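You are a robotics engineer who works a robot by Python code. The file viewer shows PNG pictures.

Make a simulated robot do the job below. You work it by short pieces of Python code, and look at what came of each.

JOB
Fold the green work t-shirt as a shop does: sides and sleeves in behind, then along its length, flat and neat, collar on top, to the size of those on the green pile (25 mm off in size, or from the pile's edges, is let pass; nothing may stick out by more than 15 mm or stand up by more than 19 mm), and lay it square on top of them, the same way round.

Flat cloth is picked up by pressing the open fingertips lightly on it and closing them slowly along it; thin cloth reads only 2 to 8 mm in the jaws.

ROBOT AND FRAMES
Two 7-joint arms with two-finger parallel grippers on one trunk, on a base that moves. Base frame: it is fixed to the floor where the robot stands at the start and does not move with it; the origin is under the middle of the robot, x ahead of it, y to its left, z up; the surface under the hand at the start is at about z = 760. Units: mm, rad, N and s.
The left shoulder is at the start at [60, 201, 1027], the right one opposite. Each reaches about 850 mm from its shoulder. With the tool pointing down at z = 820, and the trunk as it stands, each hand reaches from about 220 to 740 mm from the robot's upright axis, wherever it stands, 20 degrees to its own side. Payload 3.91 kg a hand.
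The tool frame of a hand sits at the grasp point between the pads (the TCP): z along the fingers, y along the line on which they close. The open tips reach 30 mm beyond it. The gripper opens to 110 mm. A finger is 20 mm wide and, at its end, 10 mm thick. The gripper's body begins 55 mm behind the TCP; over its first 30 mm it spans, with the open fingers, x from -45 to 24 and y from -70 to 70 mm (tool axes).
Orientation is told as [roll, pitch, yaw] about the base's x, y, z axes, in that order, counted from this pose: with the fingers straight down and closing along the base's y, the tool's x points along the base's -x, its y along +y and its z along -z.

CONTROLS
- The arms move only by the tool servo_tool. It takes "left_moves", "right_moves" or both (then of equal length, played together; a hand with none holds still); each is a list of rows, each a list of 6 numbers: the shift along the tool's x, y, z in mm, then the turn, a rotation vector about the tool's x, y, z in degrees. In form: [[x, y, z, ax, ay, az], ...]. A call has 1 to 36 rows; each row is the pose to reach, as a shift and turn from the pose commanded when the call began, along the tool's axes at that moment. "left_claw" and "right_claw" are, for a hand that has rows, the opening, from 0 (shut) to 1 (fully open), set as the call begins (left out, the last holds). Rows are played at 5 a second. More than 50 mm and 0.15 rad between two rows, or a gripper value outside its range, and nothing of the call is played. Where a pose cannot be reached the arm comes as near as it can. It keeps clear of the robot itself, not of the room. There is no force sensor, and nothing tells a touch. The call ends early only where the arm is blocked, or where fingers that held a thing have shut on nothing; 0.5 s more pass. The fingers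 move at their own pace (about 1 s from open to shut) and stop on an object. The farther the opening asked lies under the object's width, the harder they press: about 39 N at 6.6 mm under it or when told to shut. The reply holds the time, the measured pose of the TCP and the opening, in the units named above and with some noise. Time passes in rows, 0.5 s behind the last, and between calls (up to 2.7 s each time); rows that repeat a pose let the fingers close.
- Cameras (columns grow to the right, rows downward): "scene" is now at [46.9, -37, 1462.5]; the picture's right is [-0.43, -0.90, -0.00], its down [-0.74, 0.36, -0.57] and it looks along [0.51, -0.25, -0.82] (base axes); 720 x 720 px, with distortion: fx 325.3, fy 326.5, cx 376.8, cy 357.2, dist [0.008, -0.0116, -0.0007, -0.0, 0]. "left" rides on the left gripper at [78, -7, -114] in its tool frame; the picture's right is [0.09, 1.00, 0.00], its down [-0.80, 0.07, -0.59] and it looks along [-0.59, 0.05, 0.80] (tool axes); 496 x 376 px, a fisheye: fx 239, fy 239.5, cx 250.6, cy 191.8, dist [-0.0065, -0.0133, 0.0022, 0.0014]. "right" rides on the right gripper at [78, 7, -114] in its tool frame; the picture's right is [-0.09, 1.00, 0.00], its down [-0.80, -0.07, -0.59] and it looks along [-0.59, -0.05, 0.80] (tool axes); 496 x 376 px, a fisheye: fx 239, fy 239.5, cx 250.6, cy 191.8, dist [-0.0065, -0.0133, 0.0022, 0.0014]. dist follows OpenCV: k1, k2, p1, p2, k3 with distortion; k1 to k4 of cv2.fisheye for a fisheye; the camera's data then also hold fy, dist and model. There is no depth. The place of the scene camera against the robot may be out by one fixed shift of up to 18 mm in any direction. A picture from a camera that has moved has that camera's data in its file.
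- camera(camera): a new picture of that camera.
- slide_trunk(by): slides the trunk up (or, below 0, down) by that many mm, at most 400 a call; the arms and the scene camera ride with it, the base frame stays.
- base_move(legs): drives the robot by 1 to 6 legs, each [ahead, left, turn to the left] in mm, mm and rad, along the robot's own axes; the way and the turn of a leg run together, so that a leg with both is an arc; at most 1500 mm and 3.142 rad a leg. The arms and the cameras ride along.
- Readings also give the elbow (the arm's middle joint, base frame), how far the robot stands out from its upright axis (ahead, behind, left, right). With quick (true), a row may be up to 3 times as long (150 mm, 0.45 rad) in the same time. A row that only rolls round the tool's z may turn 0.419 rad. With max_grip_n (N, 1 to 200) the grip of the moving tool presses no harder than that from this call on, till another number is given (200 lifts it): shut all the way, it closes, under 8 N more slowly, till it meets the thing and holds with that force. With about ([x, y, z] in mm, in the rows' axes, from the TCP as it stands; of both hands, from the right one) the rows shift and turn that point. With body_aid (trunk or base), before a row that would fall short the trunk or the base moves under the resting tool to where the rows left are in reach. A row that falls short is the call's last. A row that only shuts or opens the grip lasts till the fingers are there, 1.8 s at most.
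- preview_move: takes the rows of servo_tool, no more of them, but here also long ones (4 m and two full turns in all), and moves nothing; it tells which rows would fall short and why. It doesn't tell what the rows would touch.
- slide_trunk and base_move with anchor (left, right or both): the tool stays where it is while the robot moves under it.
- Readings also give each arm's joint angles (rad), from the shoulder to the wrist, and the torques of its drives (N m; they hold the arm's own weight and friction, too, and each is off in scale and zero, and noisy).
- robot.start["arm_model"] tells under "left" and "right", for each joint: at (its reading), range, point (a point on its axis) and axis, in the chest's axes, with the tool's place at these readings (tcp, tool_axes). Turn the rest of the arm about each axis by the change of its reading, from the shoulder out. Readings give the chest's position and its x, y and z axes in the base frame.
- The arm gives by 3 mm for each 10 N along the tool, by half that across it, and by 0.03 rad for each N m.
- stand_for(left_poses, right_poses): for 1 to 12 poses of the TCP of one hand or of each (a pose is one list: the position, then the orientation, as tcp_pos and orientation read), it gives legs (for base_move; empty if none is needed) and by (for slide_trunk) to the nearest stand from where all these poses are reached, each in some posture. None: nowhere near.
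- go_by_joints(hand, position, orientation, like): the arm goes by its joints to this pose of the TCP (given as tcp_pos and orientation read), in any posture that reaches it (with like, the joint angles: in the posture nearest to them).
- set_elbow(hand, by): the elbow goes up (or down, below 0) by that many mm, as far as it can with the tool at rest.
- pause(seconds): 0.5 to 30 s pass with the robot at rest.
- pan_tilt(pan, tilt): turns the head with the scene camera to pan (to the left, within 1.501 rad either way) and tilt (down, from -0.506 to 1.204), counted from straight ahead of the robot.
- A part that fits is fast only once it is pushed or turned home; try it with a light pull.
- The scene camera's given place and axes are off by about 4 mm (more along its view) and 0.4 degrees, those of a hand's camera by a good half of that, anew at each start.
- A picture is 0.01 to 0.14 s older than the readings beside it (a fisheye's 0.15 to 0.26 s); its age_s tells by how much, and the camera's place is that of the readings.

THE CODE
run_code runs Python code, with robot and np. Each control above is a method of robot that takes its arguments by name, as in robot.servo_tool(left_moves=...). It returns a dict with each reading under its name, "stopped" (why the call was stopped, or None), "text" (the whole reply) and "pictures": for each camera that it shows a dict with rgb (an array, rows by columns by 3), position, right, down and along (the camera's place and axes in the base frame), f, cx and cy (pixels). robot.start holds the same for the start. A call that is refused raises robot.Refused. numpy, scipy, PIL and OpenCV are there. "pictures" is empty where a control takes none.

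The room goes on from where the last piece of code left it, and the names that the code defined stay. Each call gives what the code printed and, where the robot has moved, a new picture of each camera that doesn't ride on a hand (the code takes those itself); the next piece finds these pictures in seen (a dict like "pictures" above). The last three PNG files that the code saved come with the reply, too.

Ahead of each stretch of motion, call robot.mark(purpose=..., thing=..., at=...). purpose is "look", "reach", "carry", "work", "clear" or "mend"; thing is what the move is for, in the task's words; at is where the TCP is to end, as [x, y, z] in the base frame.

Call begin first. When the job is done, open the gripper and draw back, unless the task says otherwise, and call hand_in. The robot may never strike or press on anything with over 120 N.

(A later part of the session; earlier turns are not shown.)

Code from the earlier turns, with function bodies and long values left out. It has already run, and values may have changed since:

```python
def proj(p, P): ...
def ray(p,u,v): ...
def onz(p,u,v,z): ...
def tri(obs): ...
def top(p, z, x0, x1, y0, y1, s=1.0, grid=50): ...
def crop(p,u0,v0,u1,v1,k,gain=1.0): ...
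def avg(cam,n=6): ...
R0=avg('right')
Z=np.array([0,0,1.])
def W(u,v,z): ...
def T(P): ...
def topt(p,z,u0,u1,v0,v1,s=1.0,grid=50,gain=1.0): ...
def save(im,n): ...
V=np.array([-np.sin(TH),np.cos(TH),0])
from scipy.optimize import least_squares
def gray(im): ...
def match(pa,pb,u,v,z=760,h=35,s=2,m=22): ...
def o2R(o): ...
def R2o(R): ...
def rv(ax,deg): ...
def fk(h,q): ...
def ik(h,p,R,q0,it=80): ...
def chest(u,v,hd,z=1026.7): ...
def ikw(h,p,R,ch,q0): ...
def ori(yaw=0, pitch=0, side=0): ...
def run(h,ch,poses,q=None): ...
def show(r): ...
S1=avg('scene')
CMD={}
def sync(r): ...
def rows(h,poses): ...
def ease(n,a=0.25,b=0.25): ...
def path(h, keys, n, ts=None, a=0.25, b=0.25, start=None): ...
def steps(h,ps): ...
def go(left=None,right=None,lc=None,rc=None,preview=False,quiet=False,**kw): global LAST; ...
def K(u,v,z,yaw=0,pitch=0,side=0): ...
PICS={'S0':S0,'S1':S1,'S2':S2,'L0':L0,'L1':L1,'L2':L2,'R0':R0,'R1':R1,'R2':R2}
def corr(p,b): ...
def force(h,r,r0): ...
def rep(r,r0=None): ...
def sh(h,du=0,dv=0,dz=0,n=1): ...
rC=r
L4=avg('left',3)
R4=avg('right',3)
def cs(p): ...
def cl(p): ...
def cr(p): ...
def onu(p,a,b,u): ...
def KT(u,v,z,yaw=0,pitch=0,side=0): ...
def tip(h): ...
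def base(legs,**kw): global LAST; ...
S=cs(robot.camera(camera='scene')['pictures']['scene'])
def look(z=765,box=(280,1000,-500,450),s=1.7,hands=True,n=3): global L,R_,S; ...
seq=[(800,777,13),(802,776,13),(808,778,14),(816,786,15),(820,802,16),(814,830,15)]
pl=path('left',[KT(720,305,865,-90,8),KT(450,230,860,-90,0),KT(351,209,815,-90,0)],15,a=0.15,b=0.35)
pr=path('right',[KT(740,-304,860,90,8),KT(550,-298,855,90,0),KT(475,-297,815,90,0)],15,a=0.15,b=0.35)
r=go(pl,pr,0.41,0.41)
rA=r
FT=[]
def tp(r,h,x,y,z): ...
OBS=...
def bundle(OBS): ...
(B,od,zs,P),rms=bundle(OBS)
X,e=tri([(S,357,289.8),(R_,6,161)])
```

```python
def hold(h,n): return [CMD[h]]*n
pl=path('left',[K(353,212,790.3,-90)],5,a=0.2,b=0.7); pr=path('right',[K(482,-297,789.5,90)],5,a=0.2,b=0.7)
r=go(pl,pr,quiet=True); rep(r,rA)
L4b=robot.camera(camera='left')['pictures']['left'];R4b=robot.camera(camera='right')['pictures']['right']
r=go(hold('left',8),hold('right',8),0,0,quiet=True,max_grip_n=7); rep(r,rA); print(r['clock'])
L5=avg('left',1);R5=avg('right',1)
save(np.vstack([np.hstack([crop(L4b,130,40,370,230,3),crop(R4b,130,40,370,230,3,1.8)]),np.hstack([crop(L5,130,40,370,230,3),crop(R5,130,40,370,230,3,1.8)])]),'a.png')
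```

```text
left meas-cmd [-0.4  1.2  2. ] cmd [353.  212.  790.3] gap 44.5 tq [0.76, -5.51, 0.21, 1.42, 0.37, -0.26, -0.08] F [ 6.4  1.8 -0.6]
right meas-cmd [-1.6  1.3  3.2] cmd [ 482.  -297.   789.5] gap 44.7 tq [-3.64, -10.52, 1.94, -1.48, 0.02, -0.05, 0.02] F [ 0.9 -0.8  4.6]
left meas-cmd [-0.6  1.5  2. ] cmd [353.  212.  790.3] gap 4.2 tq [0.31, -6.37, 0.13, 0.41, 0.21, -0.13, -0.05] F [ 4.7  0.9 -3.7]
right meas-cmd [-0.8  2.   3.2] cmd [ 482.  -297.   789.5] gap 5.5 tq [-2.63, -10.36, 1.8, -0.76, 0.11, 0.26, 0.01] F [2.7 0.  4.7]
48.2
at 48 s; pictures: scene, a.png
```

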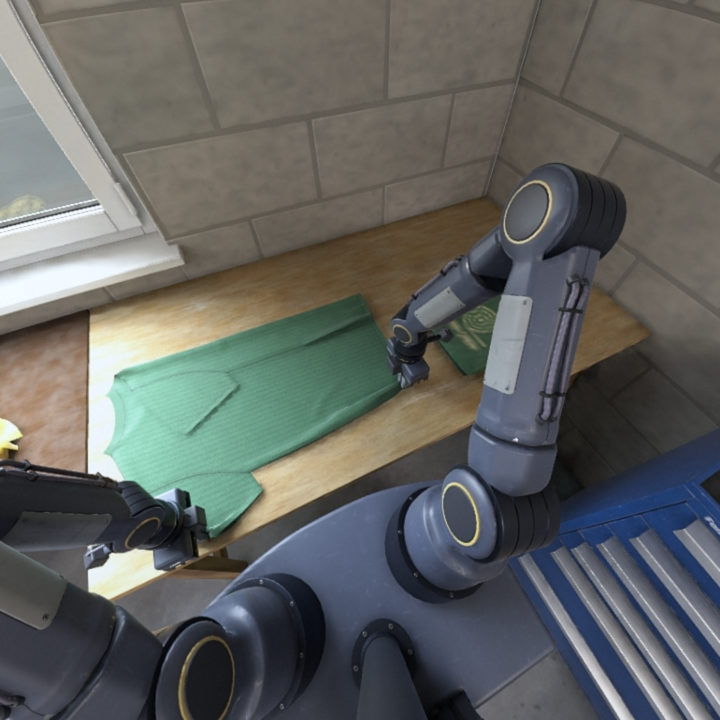

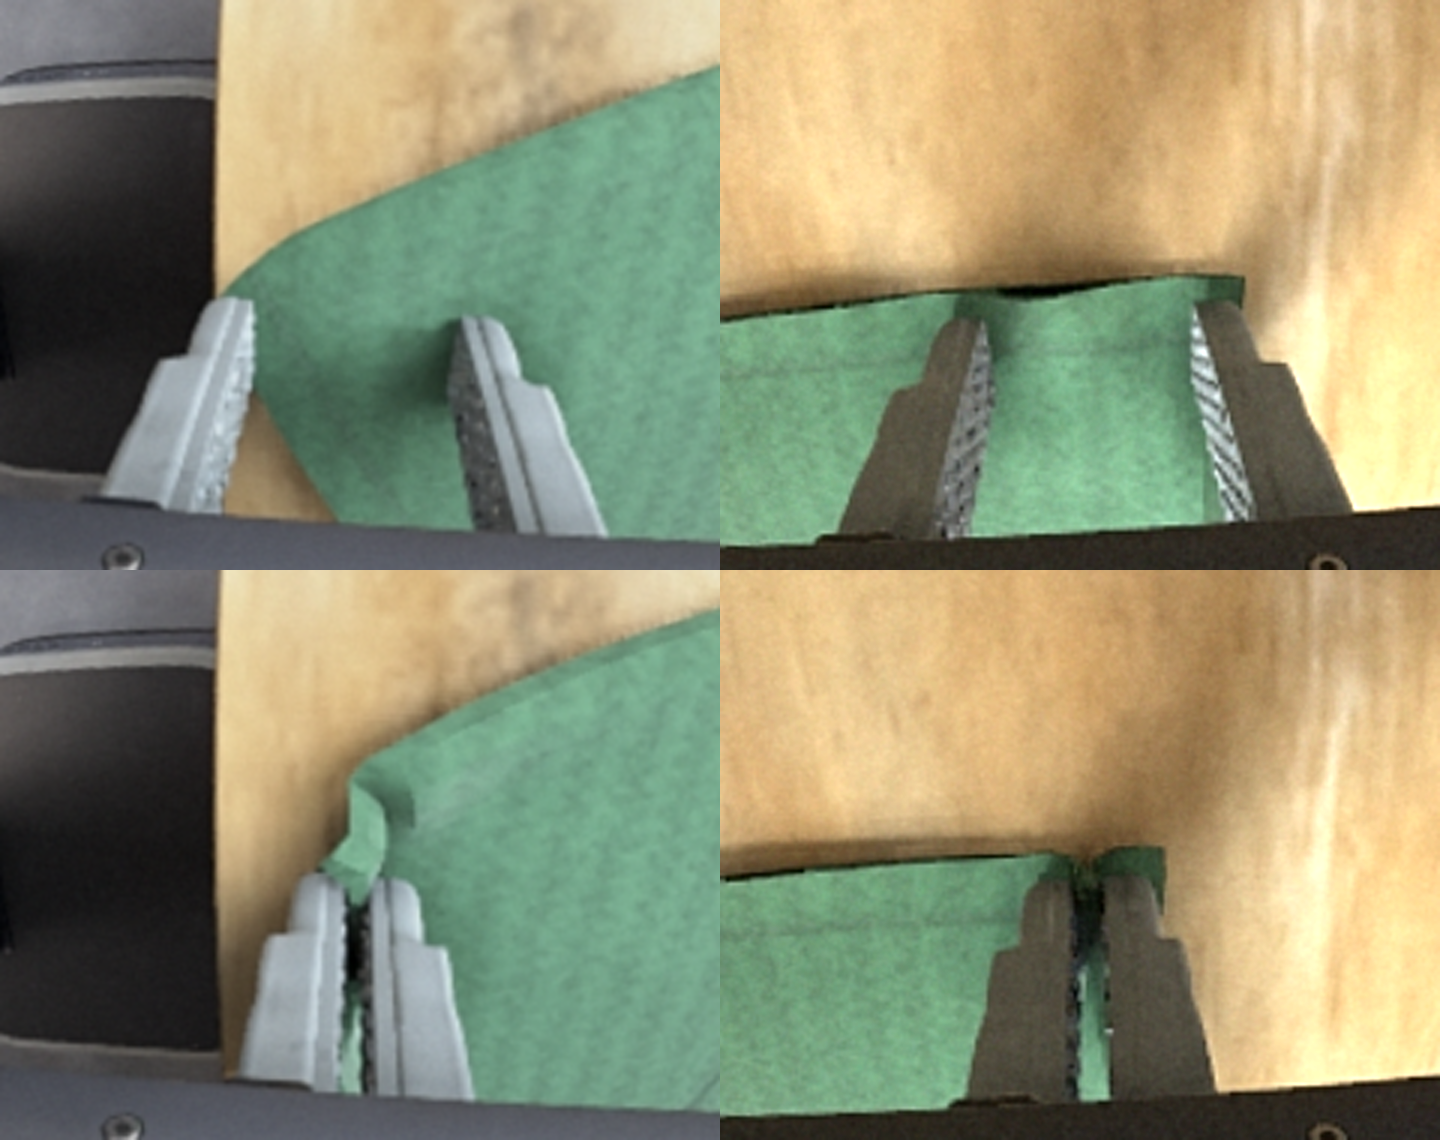

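```python
look(hands=False)
```

```text
at 48 s; pictures: c.png
```

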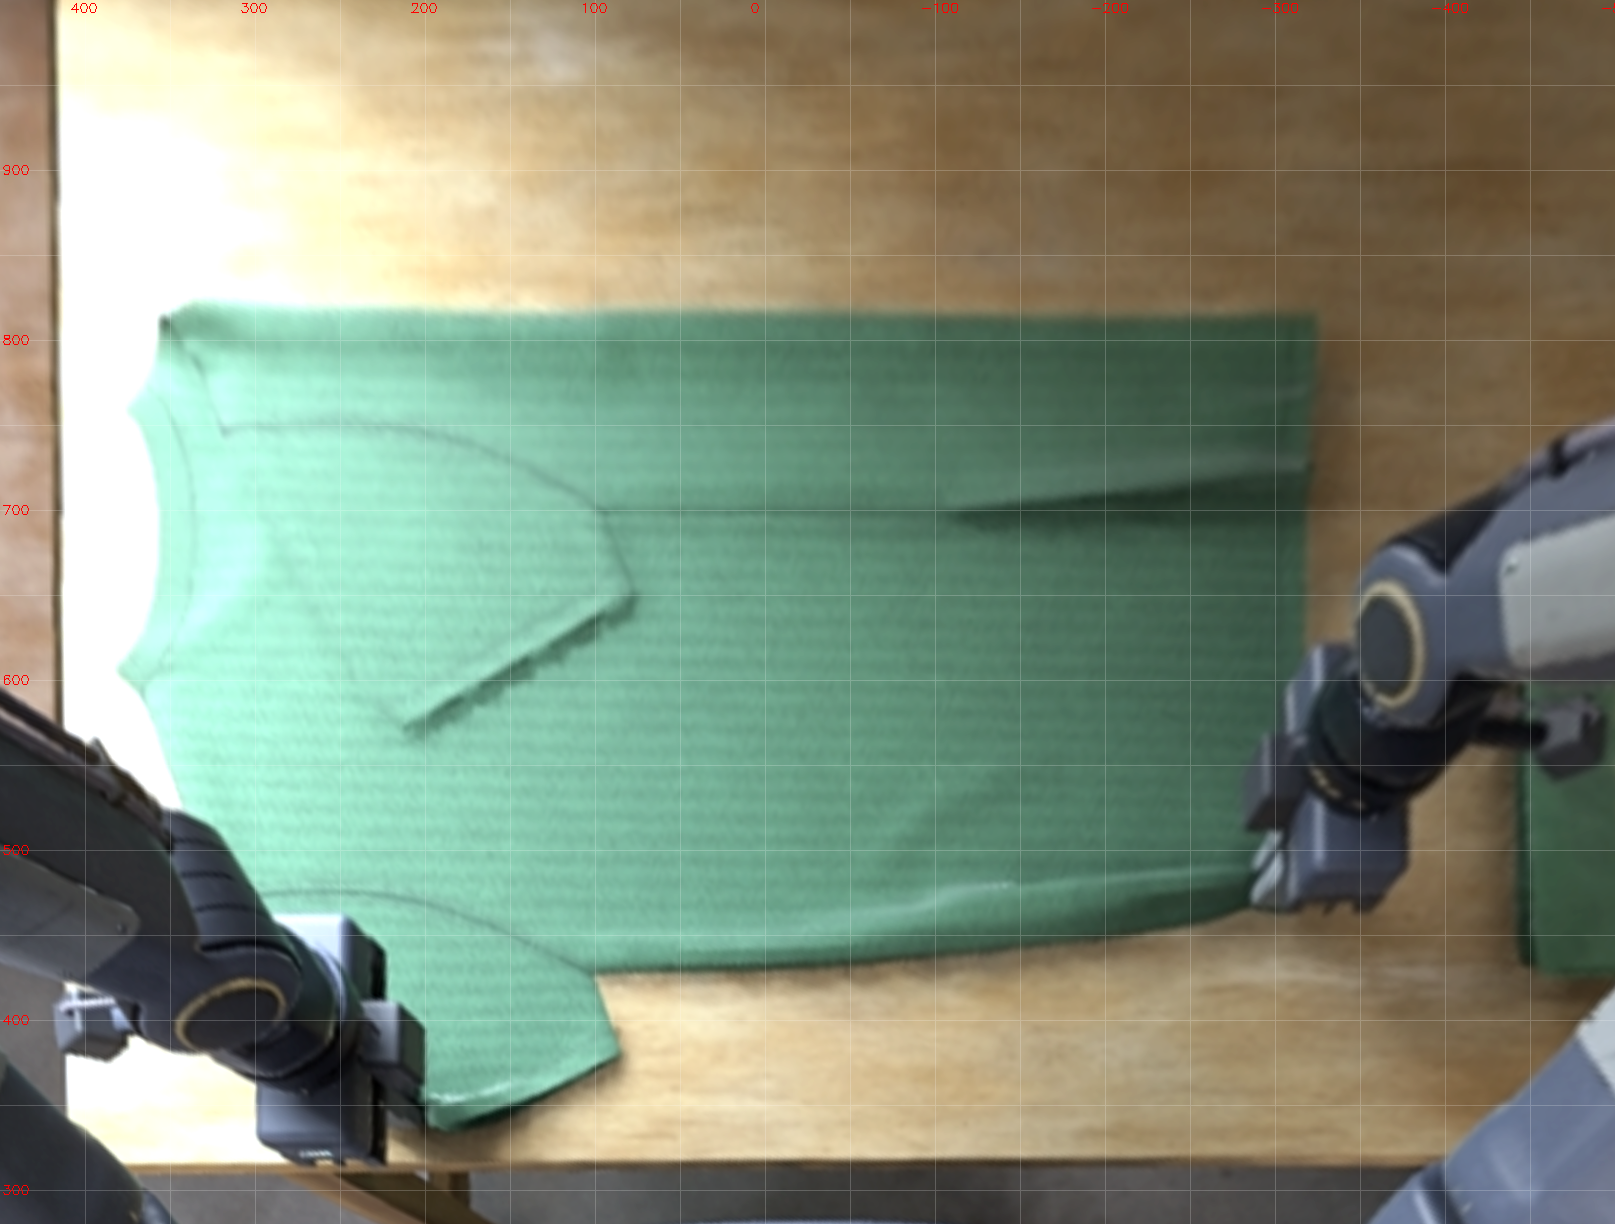

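```python
def arc(h,u0,u1,v,z0,z1,H,yaw,p1,n):
    out=[]
    for s in ease(n,0.2,0.3):
        th=np.pi*s
        u=(u0+u1)/2-(u1-u0)/2*np.cos(th); z=z0+(z1-z0)*s+H*np.sin(th)
        pit=8*np.sin(min(1,s*2.2)*np.pi)+p1*np.clip((s-0.4)/0.6,0,1)
        out.append(KT(u,v,z,yaw,pit))
    return out
pl=arc('left',353,700,213,761,795,135,-90,-14,22); pr=arc('right',482,573,-297,760,786,42,90,-25,22)
go(pl,pr,preview=True)
robot.mark(purpose='work',thing='green work t-shirt',at=pl[-1][0].round().tolist())
r=go(pl,pr,0,0,max_grip_n=30); rep(r)
look()
```

```text
left 22 max step [35.04   0.065]
right 22 max step [11.437  0.084]
every row is in reach
left uvz [707.3 214.6 823.8] z-axis [-0.235  0.002 -0.972] y-axis [ 0.972  0.    -0.235] gap 3.4 q [0.066, 1.199, 0.019, 0.737, -0.375, 1.445, -1.492]
right uvz [ 584.7 -295.2  814. ] z-axis [-0.422  0.002 -0.906] y-axis [-0.906 -0.007  0.422] gap 3.4 q [0.206, 0.974, 0.115, 1.257, -0.471, 1.367, -1.415]
base [ 85.2 -24.9   0. ] hd 0.01 chest z 1026.6 t 53.2 stopped None
left meas-cmd [ 0.1  1.6 -0.3] cmd [707.3 213.  824.1] gap 3.4 tq [-4.79, -20.35, 1.25, -4.77, 0.16, 0.26, -0.02] F 
right meas-cmd [-1.   1.8  0.8] cmd [ 585.7 -297.   813.2] gap 3.4 tq [-5.63, -19.27, 3.18, -3.09, 0.1, 0.58, 0.04] F
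at 53 s; pictures: scene, c.png, a.png
```

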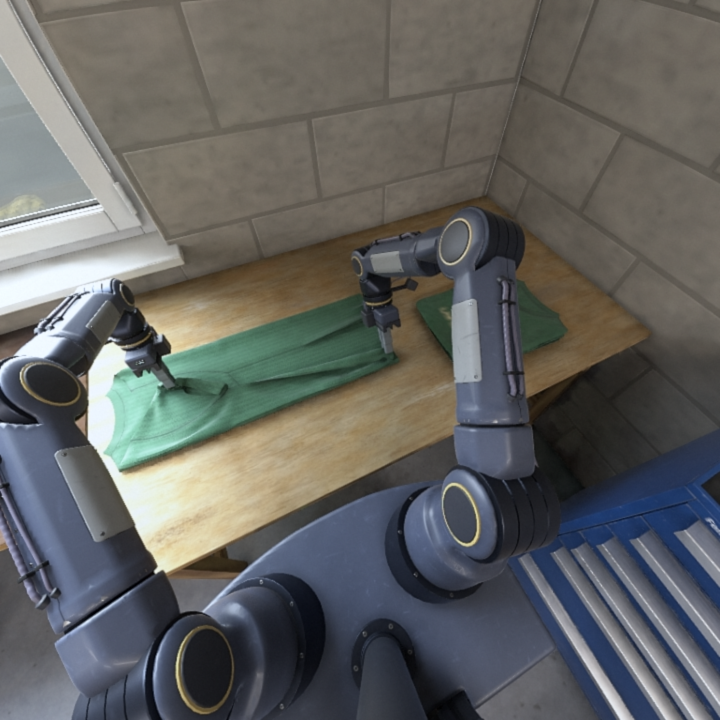

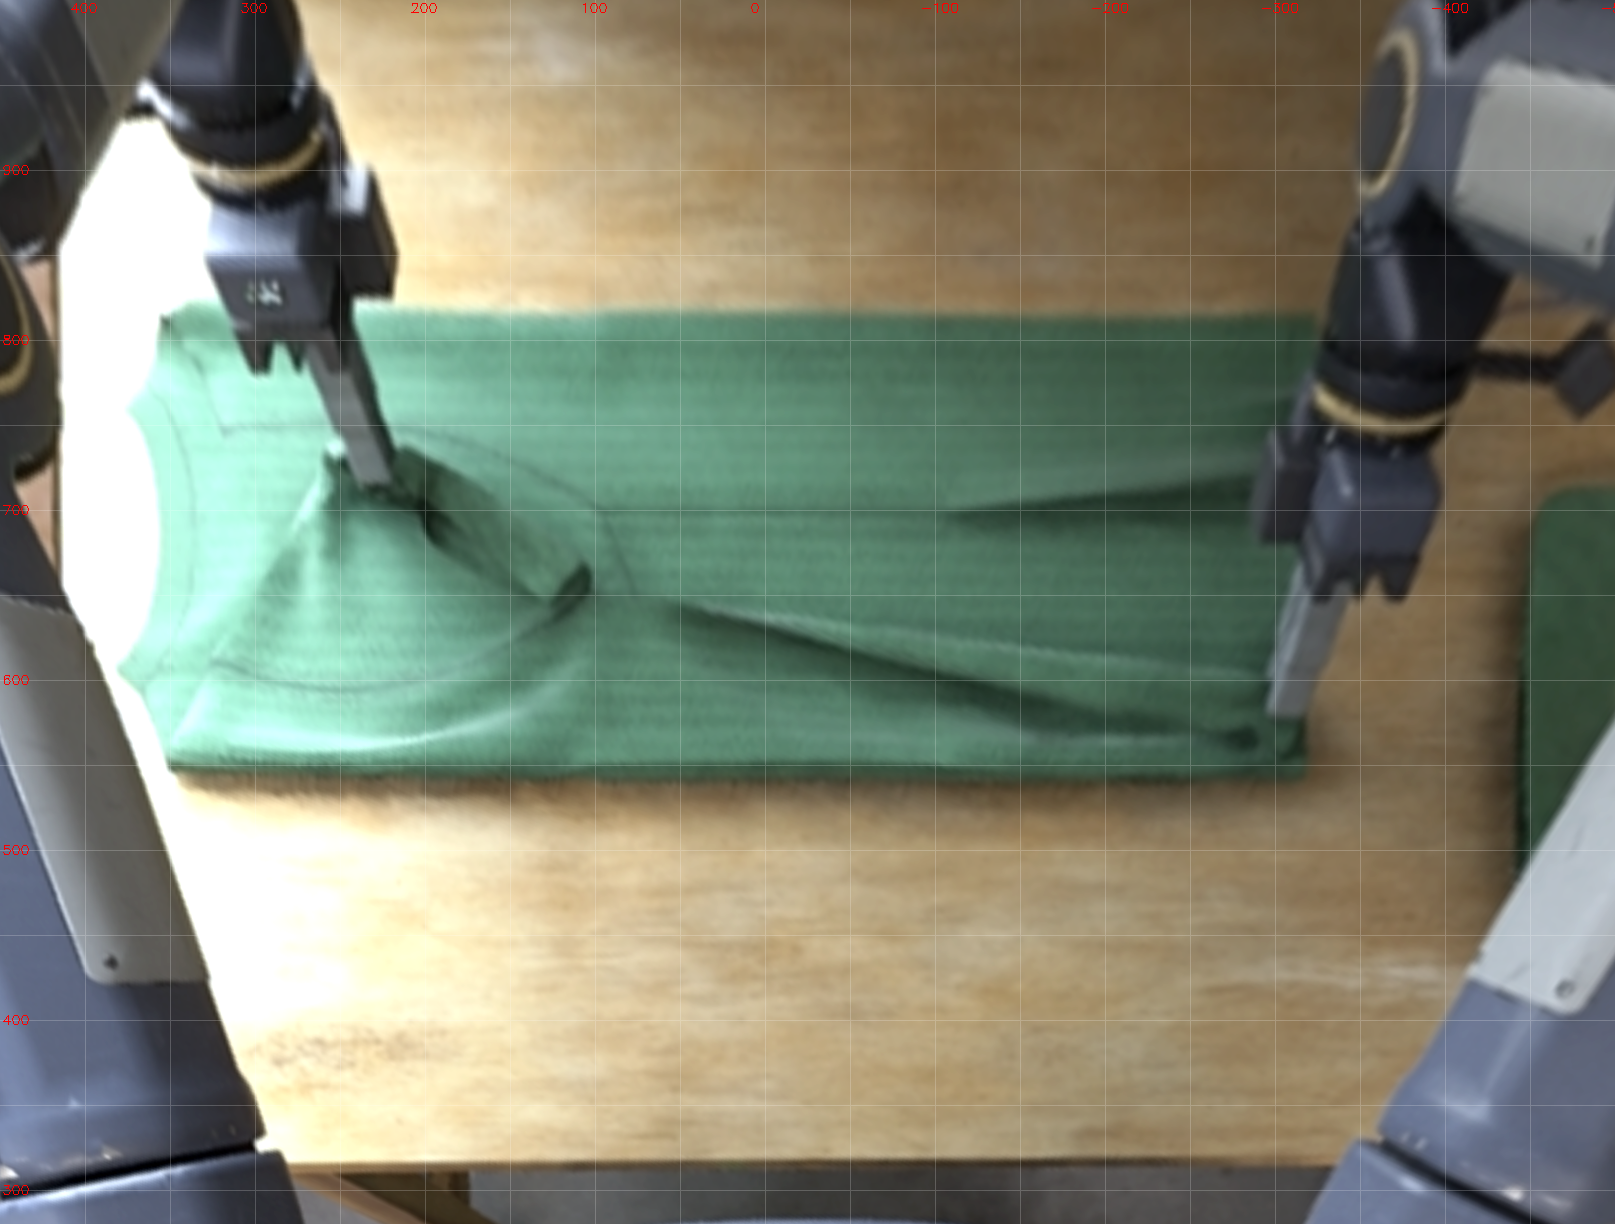

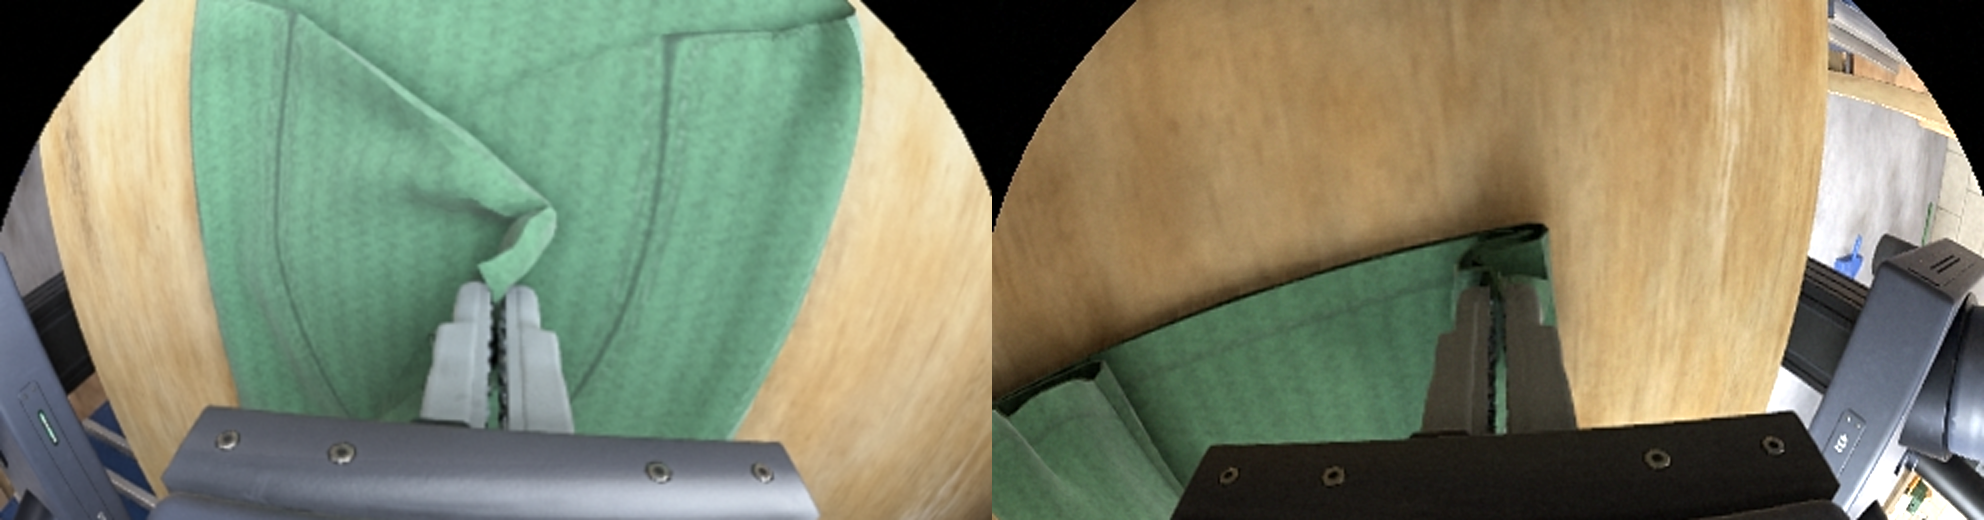

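```python
robot.mark(purpose='clear',thing='green work t-shirt',at=KT(703,213,790,-90,-8)[0].round().tolist())
pl=path('left',[KT(703,213,790,-90,-8)],5); pr=path('right',[KT(574,-297,785,90,-12)],5)
r=go(pl,pr,0.55,0.55,max_grip_n=200); rep(r)
look()
```

```text
left uvz [707.3 214.3 820. ] z-axis [-0.136  0.002 -0.991] y-axis [ 0.991  0.002 -0.136] gap 60.3 q [0.068, 1.124, 0.017, 0.892, -0.391, 1.267, -1.461]
right uvz [ 578.9 -295.1  815.2] z-axis [-0.207  0.001 -0.978] y-axis [-0.978 -0.006  0.207] gap 60.1 q [0.22, 0.831, 0.117, 1.497, -0.529, 1.056, -1.351]
base [ 85.2 -24.9   0. ] hd 0.01 chest z 1026.6 t 54.5 stopped None
left meas-cmd [0.2 1.3 0.3] cmd [707.2 213.  819.7] gap 60.3 tq [-4.64, -20.03, 1.45, -4.84, 0.07, -0.01, -0.04] F 
right meas-cmd [-1.3  1.9  0.9] cmd [ 580.2 -297.   814.3] gap 60.1 tq [-4.75, -17.43, 3.41, -3.19, 0.07, 0.28, 0.02] F
at 55 s; pictures: scene, c.png, a.png
```

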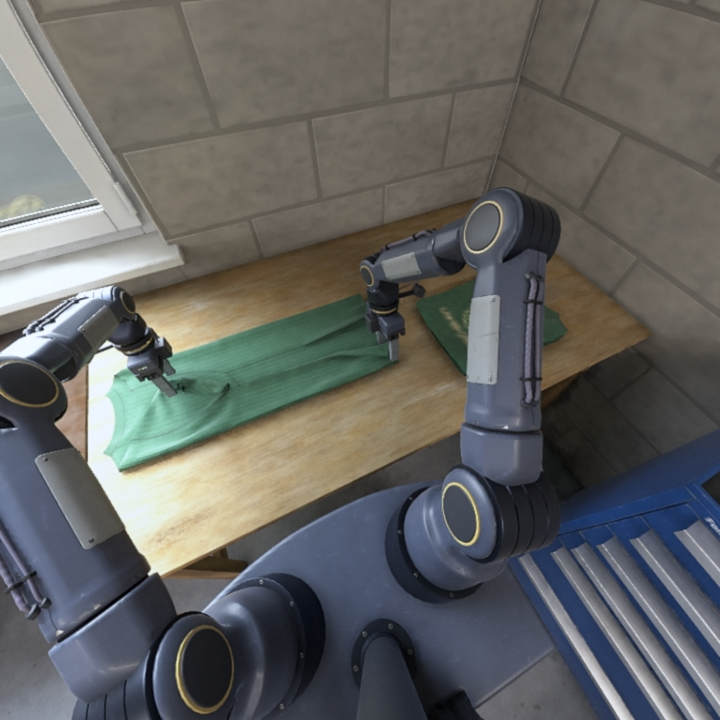

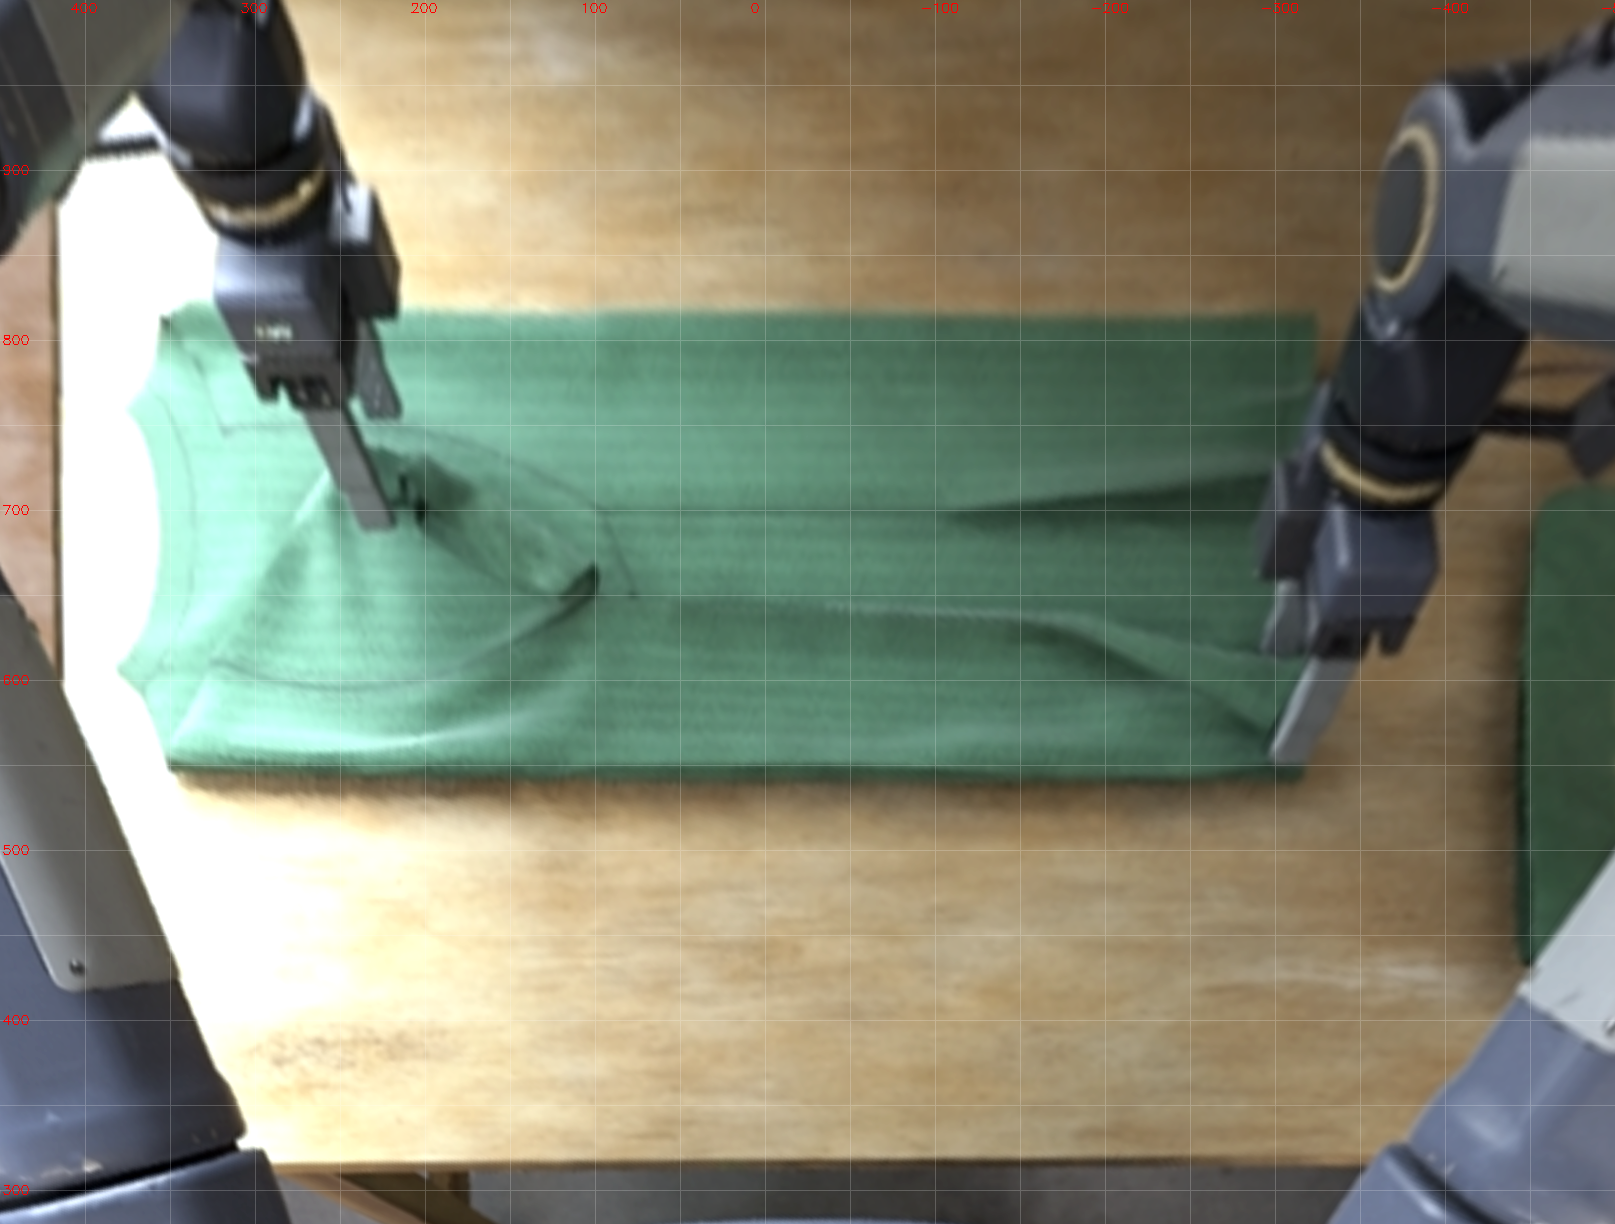

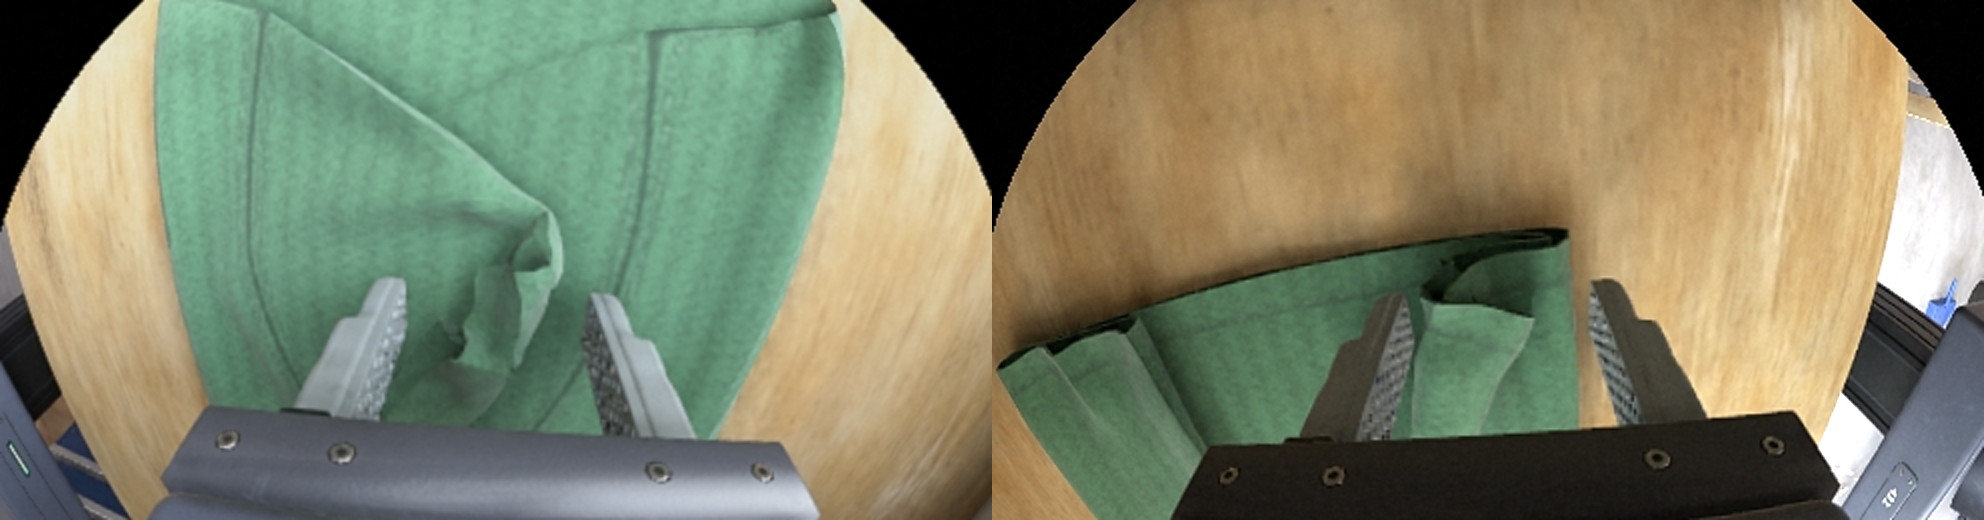

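```python
S=cs(avg('scene',8))
save(np.hstack([crop(L,170,70,330,220,6,1.1),crop(R_,170,70,330,220,6,2.0)]),'a.png')
save(np.hstack([crop(S,135,350,245,430,8,1.1),crop(S,310,310,420,390,8,1.7)]),'b.png')
def onv(p,a,b,v):
    d=ray(p,a,b); t=(v-p['position']@V)/(d@V); return T(p['position']+t*d).round()
for nm,px in dict(corner=(270.5,159),crest=(216,150),fold=(287,117),mid=(234,133)).items(): print(nm,[onv(R_,*px,v) for v in (-316,-312,-306)])
for nm,px in dict(c1=(275,106.5),c2=(238,133),c3=(259,184),c4=(222,182)).items(): print(nm,[T(onz(L,*px,z)).round() for z in (775,785,795)])
```

```text
corner [array([ 573., -316.,  830.]), array([ 571., -312.,  823.]), array([ 568., -306.,  813.])]
crest [array([ 598., -316.,  811.]), array([ 598., -312.,  802.]), array([ 597., -306.,  790.])]
fold [array([ 545., -316.,  774.]), array([ 541., -312.,  763.]), array([ 535., -306.,  747.])]
mid [array([ 585., -316.,  791.]), array([ 584., -312.,  781.]), array([ 582., -306.,  766.])]
c1 [array([718., 247., 775.]), array([718., 250., 785.]), array([718., 253., 795.])]
c2 [array([694., 224., 775.]), array([696., 228., 785.]), array([697., 232., 795.])]
c3 [array([714., 182., 775.]), array([715., 189., 785.]), array([715., 195., 795.])]
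c4 [array([684., 178., 775.]), array([686., 185., 785.]), array([688., 192., 795.])]
at 55 s; pictures: a.png, b.png
```

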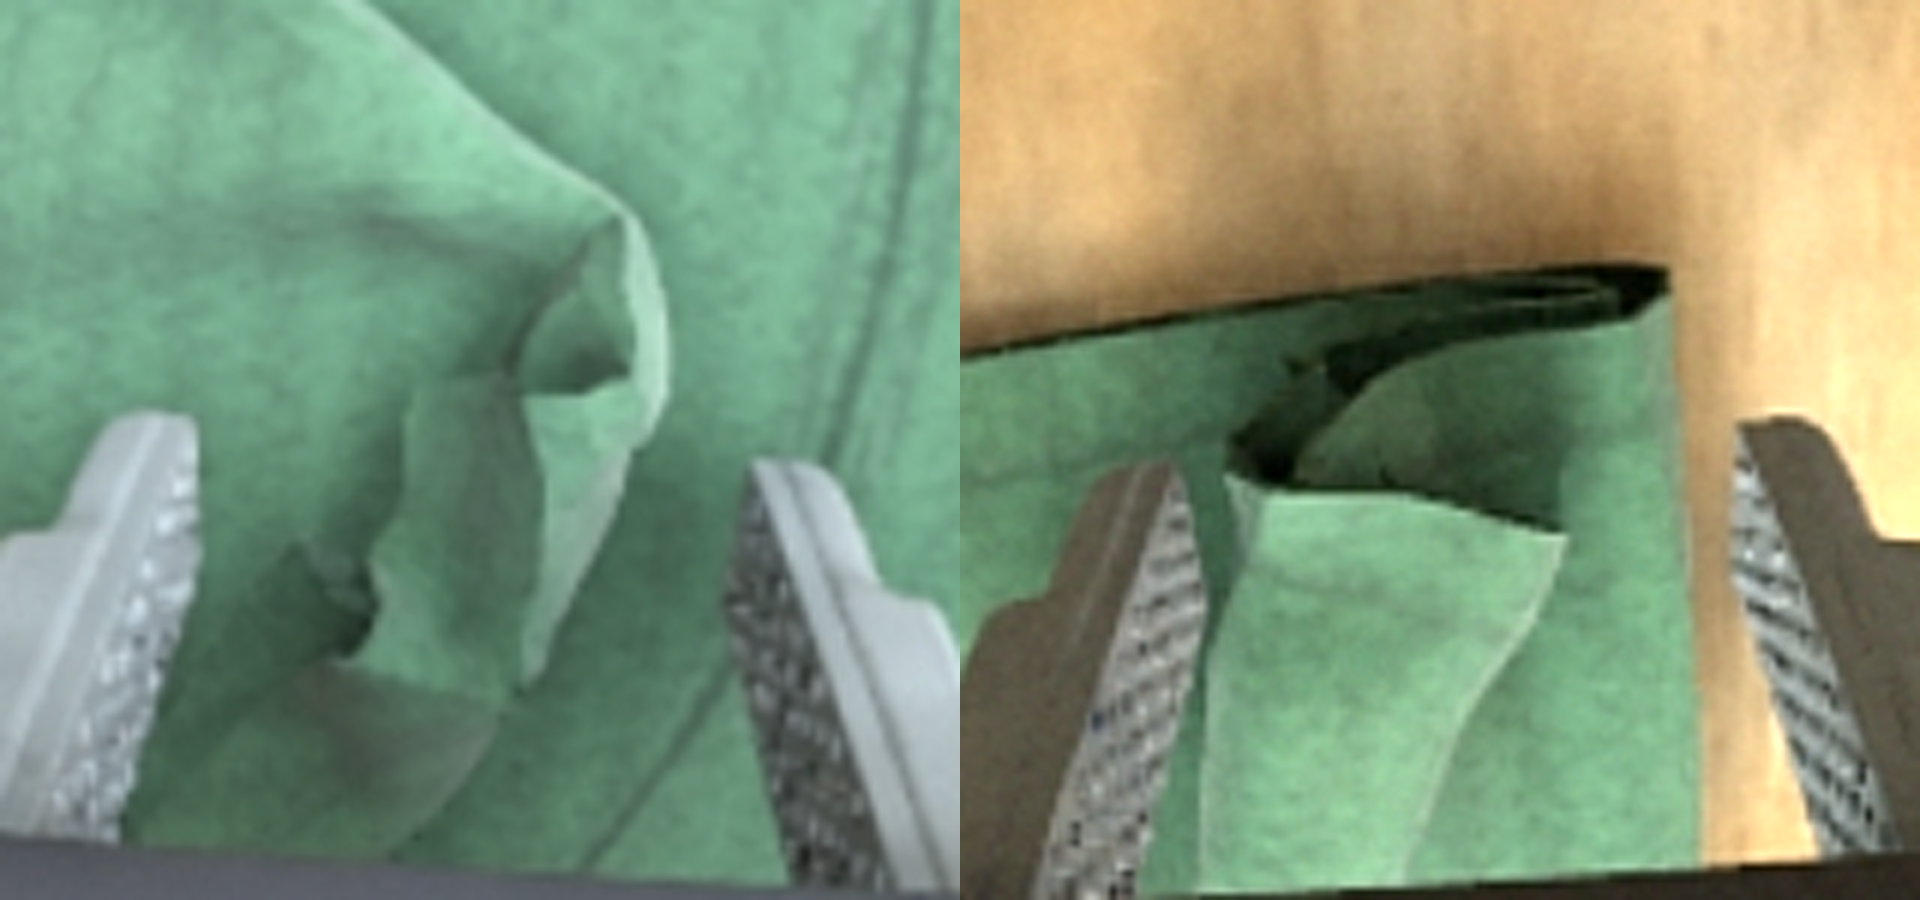

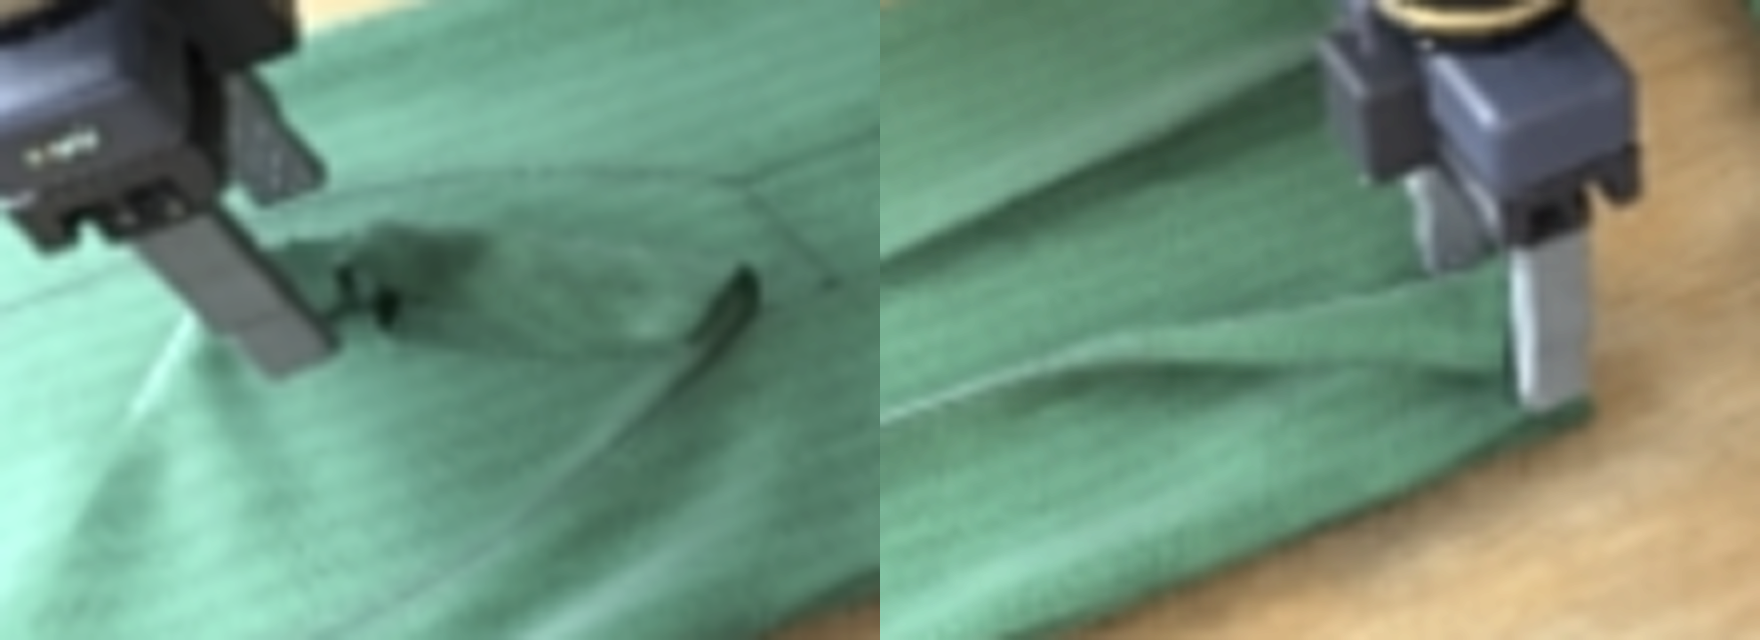

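```python
def KN(u,v,z,yaw,p,g=60):
    return KT(u+g/2*np.cos(np.radians(p)),v,z+g/2*np.sin(np.radians(p)),yaw,p)
pl=path('left',[KN(674,212,781,-90,4),KN(690,212,776,-90,10),KN(730,213,774,-90,12),KN(775,214,774,-90,12),KN(785,214,800,-90,12)],14,a=0.15,b=0.2)
pr=path('right',[KN(550,-296,781,90,2),KN(568,-296,774,90,10),KN(610,-296,771,90,12),KN(655,-296,771,90,12),KN(664,-296,800,90,12)],14,a=0.15,b=0.2)
go(pl,pr,preview=True)
robot.mark(purpose='work',thing='green work t-shirt',at=pl[-1][0].round().tolist())
r=go(pl,pr); rep(r)
look()
```

```text
left 14 max step [13.299  0.162]
right 14 max step [13.508  0.236]
every row is in reach
Traceback (most recent call last):
  File "code29", line 8, in <module>
    r=go(pl,pr); rep(r)
  File "code8", line 35, in go
    r=robot.servo_tool(**a,**kw); LAST=r
Refused: row 1 steps farther than a row can; nothing moved
at 55 s; pictures: scene
```

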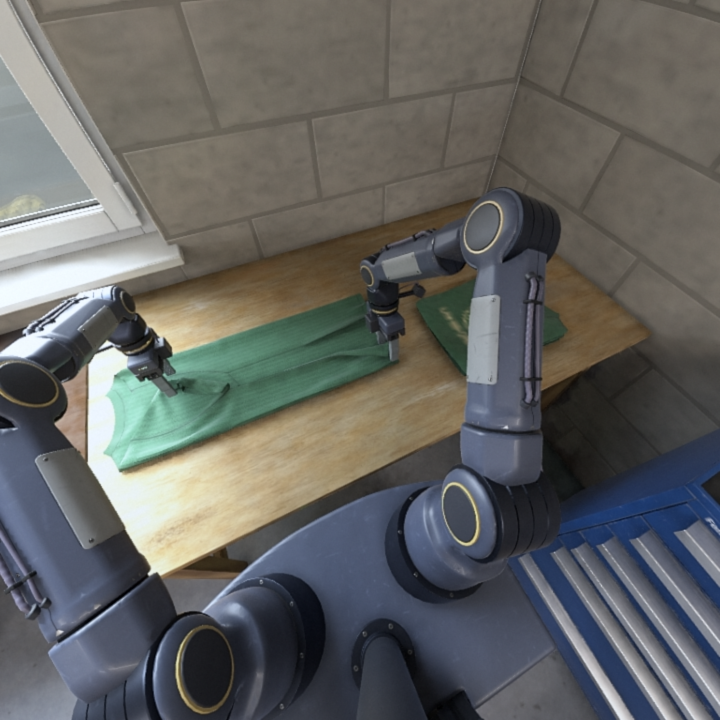

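```python
ts=[0,0.17,0.33,0.58,0.85,1]
pl=path('left',[KN(674,212,781,-90,4),KN(690,212,776,-90,10),KN(730,213,774,-90,12),KN(775,214,774,-90,12),KN(785,214,800,-90,12)],15,ts,a=0.1,b=0.15)
pr=path('right',[KN(550,-296,781,90,2),KN(568,-296,774,90,10),KN(610,-296,771,90,12),KN(655,-296,771,90,12),KN(664,-296,800,90,12)],15,ts,a=0.1,b=0.15)
go(pl,pr,preview=True)
r=go(pl,pr); rep(r)
look()
```

```text
left 15 max step [14.475  0.093]
right 15 max step [14.653  0.109]
every row is in reach
left uvz [807.1 215.3 836. ] z-axis [ 0.207  0.002 -0.978] y-axis [0.978 0.002 0.207] gap 60.3 q [0.066, 1.218, 0.045, 0.653, -0.429, 1.065, -1.492]
right uvz [ 685.8 -293.4  836.6] z-axis [ 0.207  0.001 -0.978] y-axis [-0.978 -0.003 -0.207] gap 60.1 q [0.199, 0.84, 0.129, 1.4, -0.627, 0.74, -1.302]
base [ 85.2 -24.9   0. ] hd 0.01 chest z 1026.6 t 58.9 stopped None
left meas-cmd [-1.   1.3  0.4] cmd [808.1 214.  835.6] gap 60.3 tq [-5.18, -21.35, 1.03, -5.22, 0.19, -0.28, 0.01] F 
right meas-cmd [-1.3  2.6  1. ] cmd [ 687.1 -296.   835.6] gap 60.1 tq [-5.17, -18.28, 3.74, -3.87, -0.01, -0.14, 0.02] F
at 59 s; pictures: scene, c.png, a.png
```

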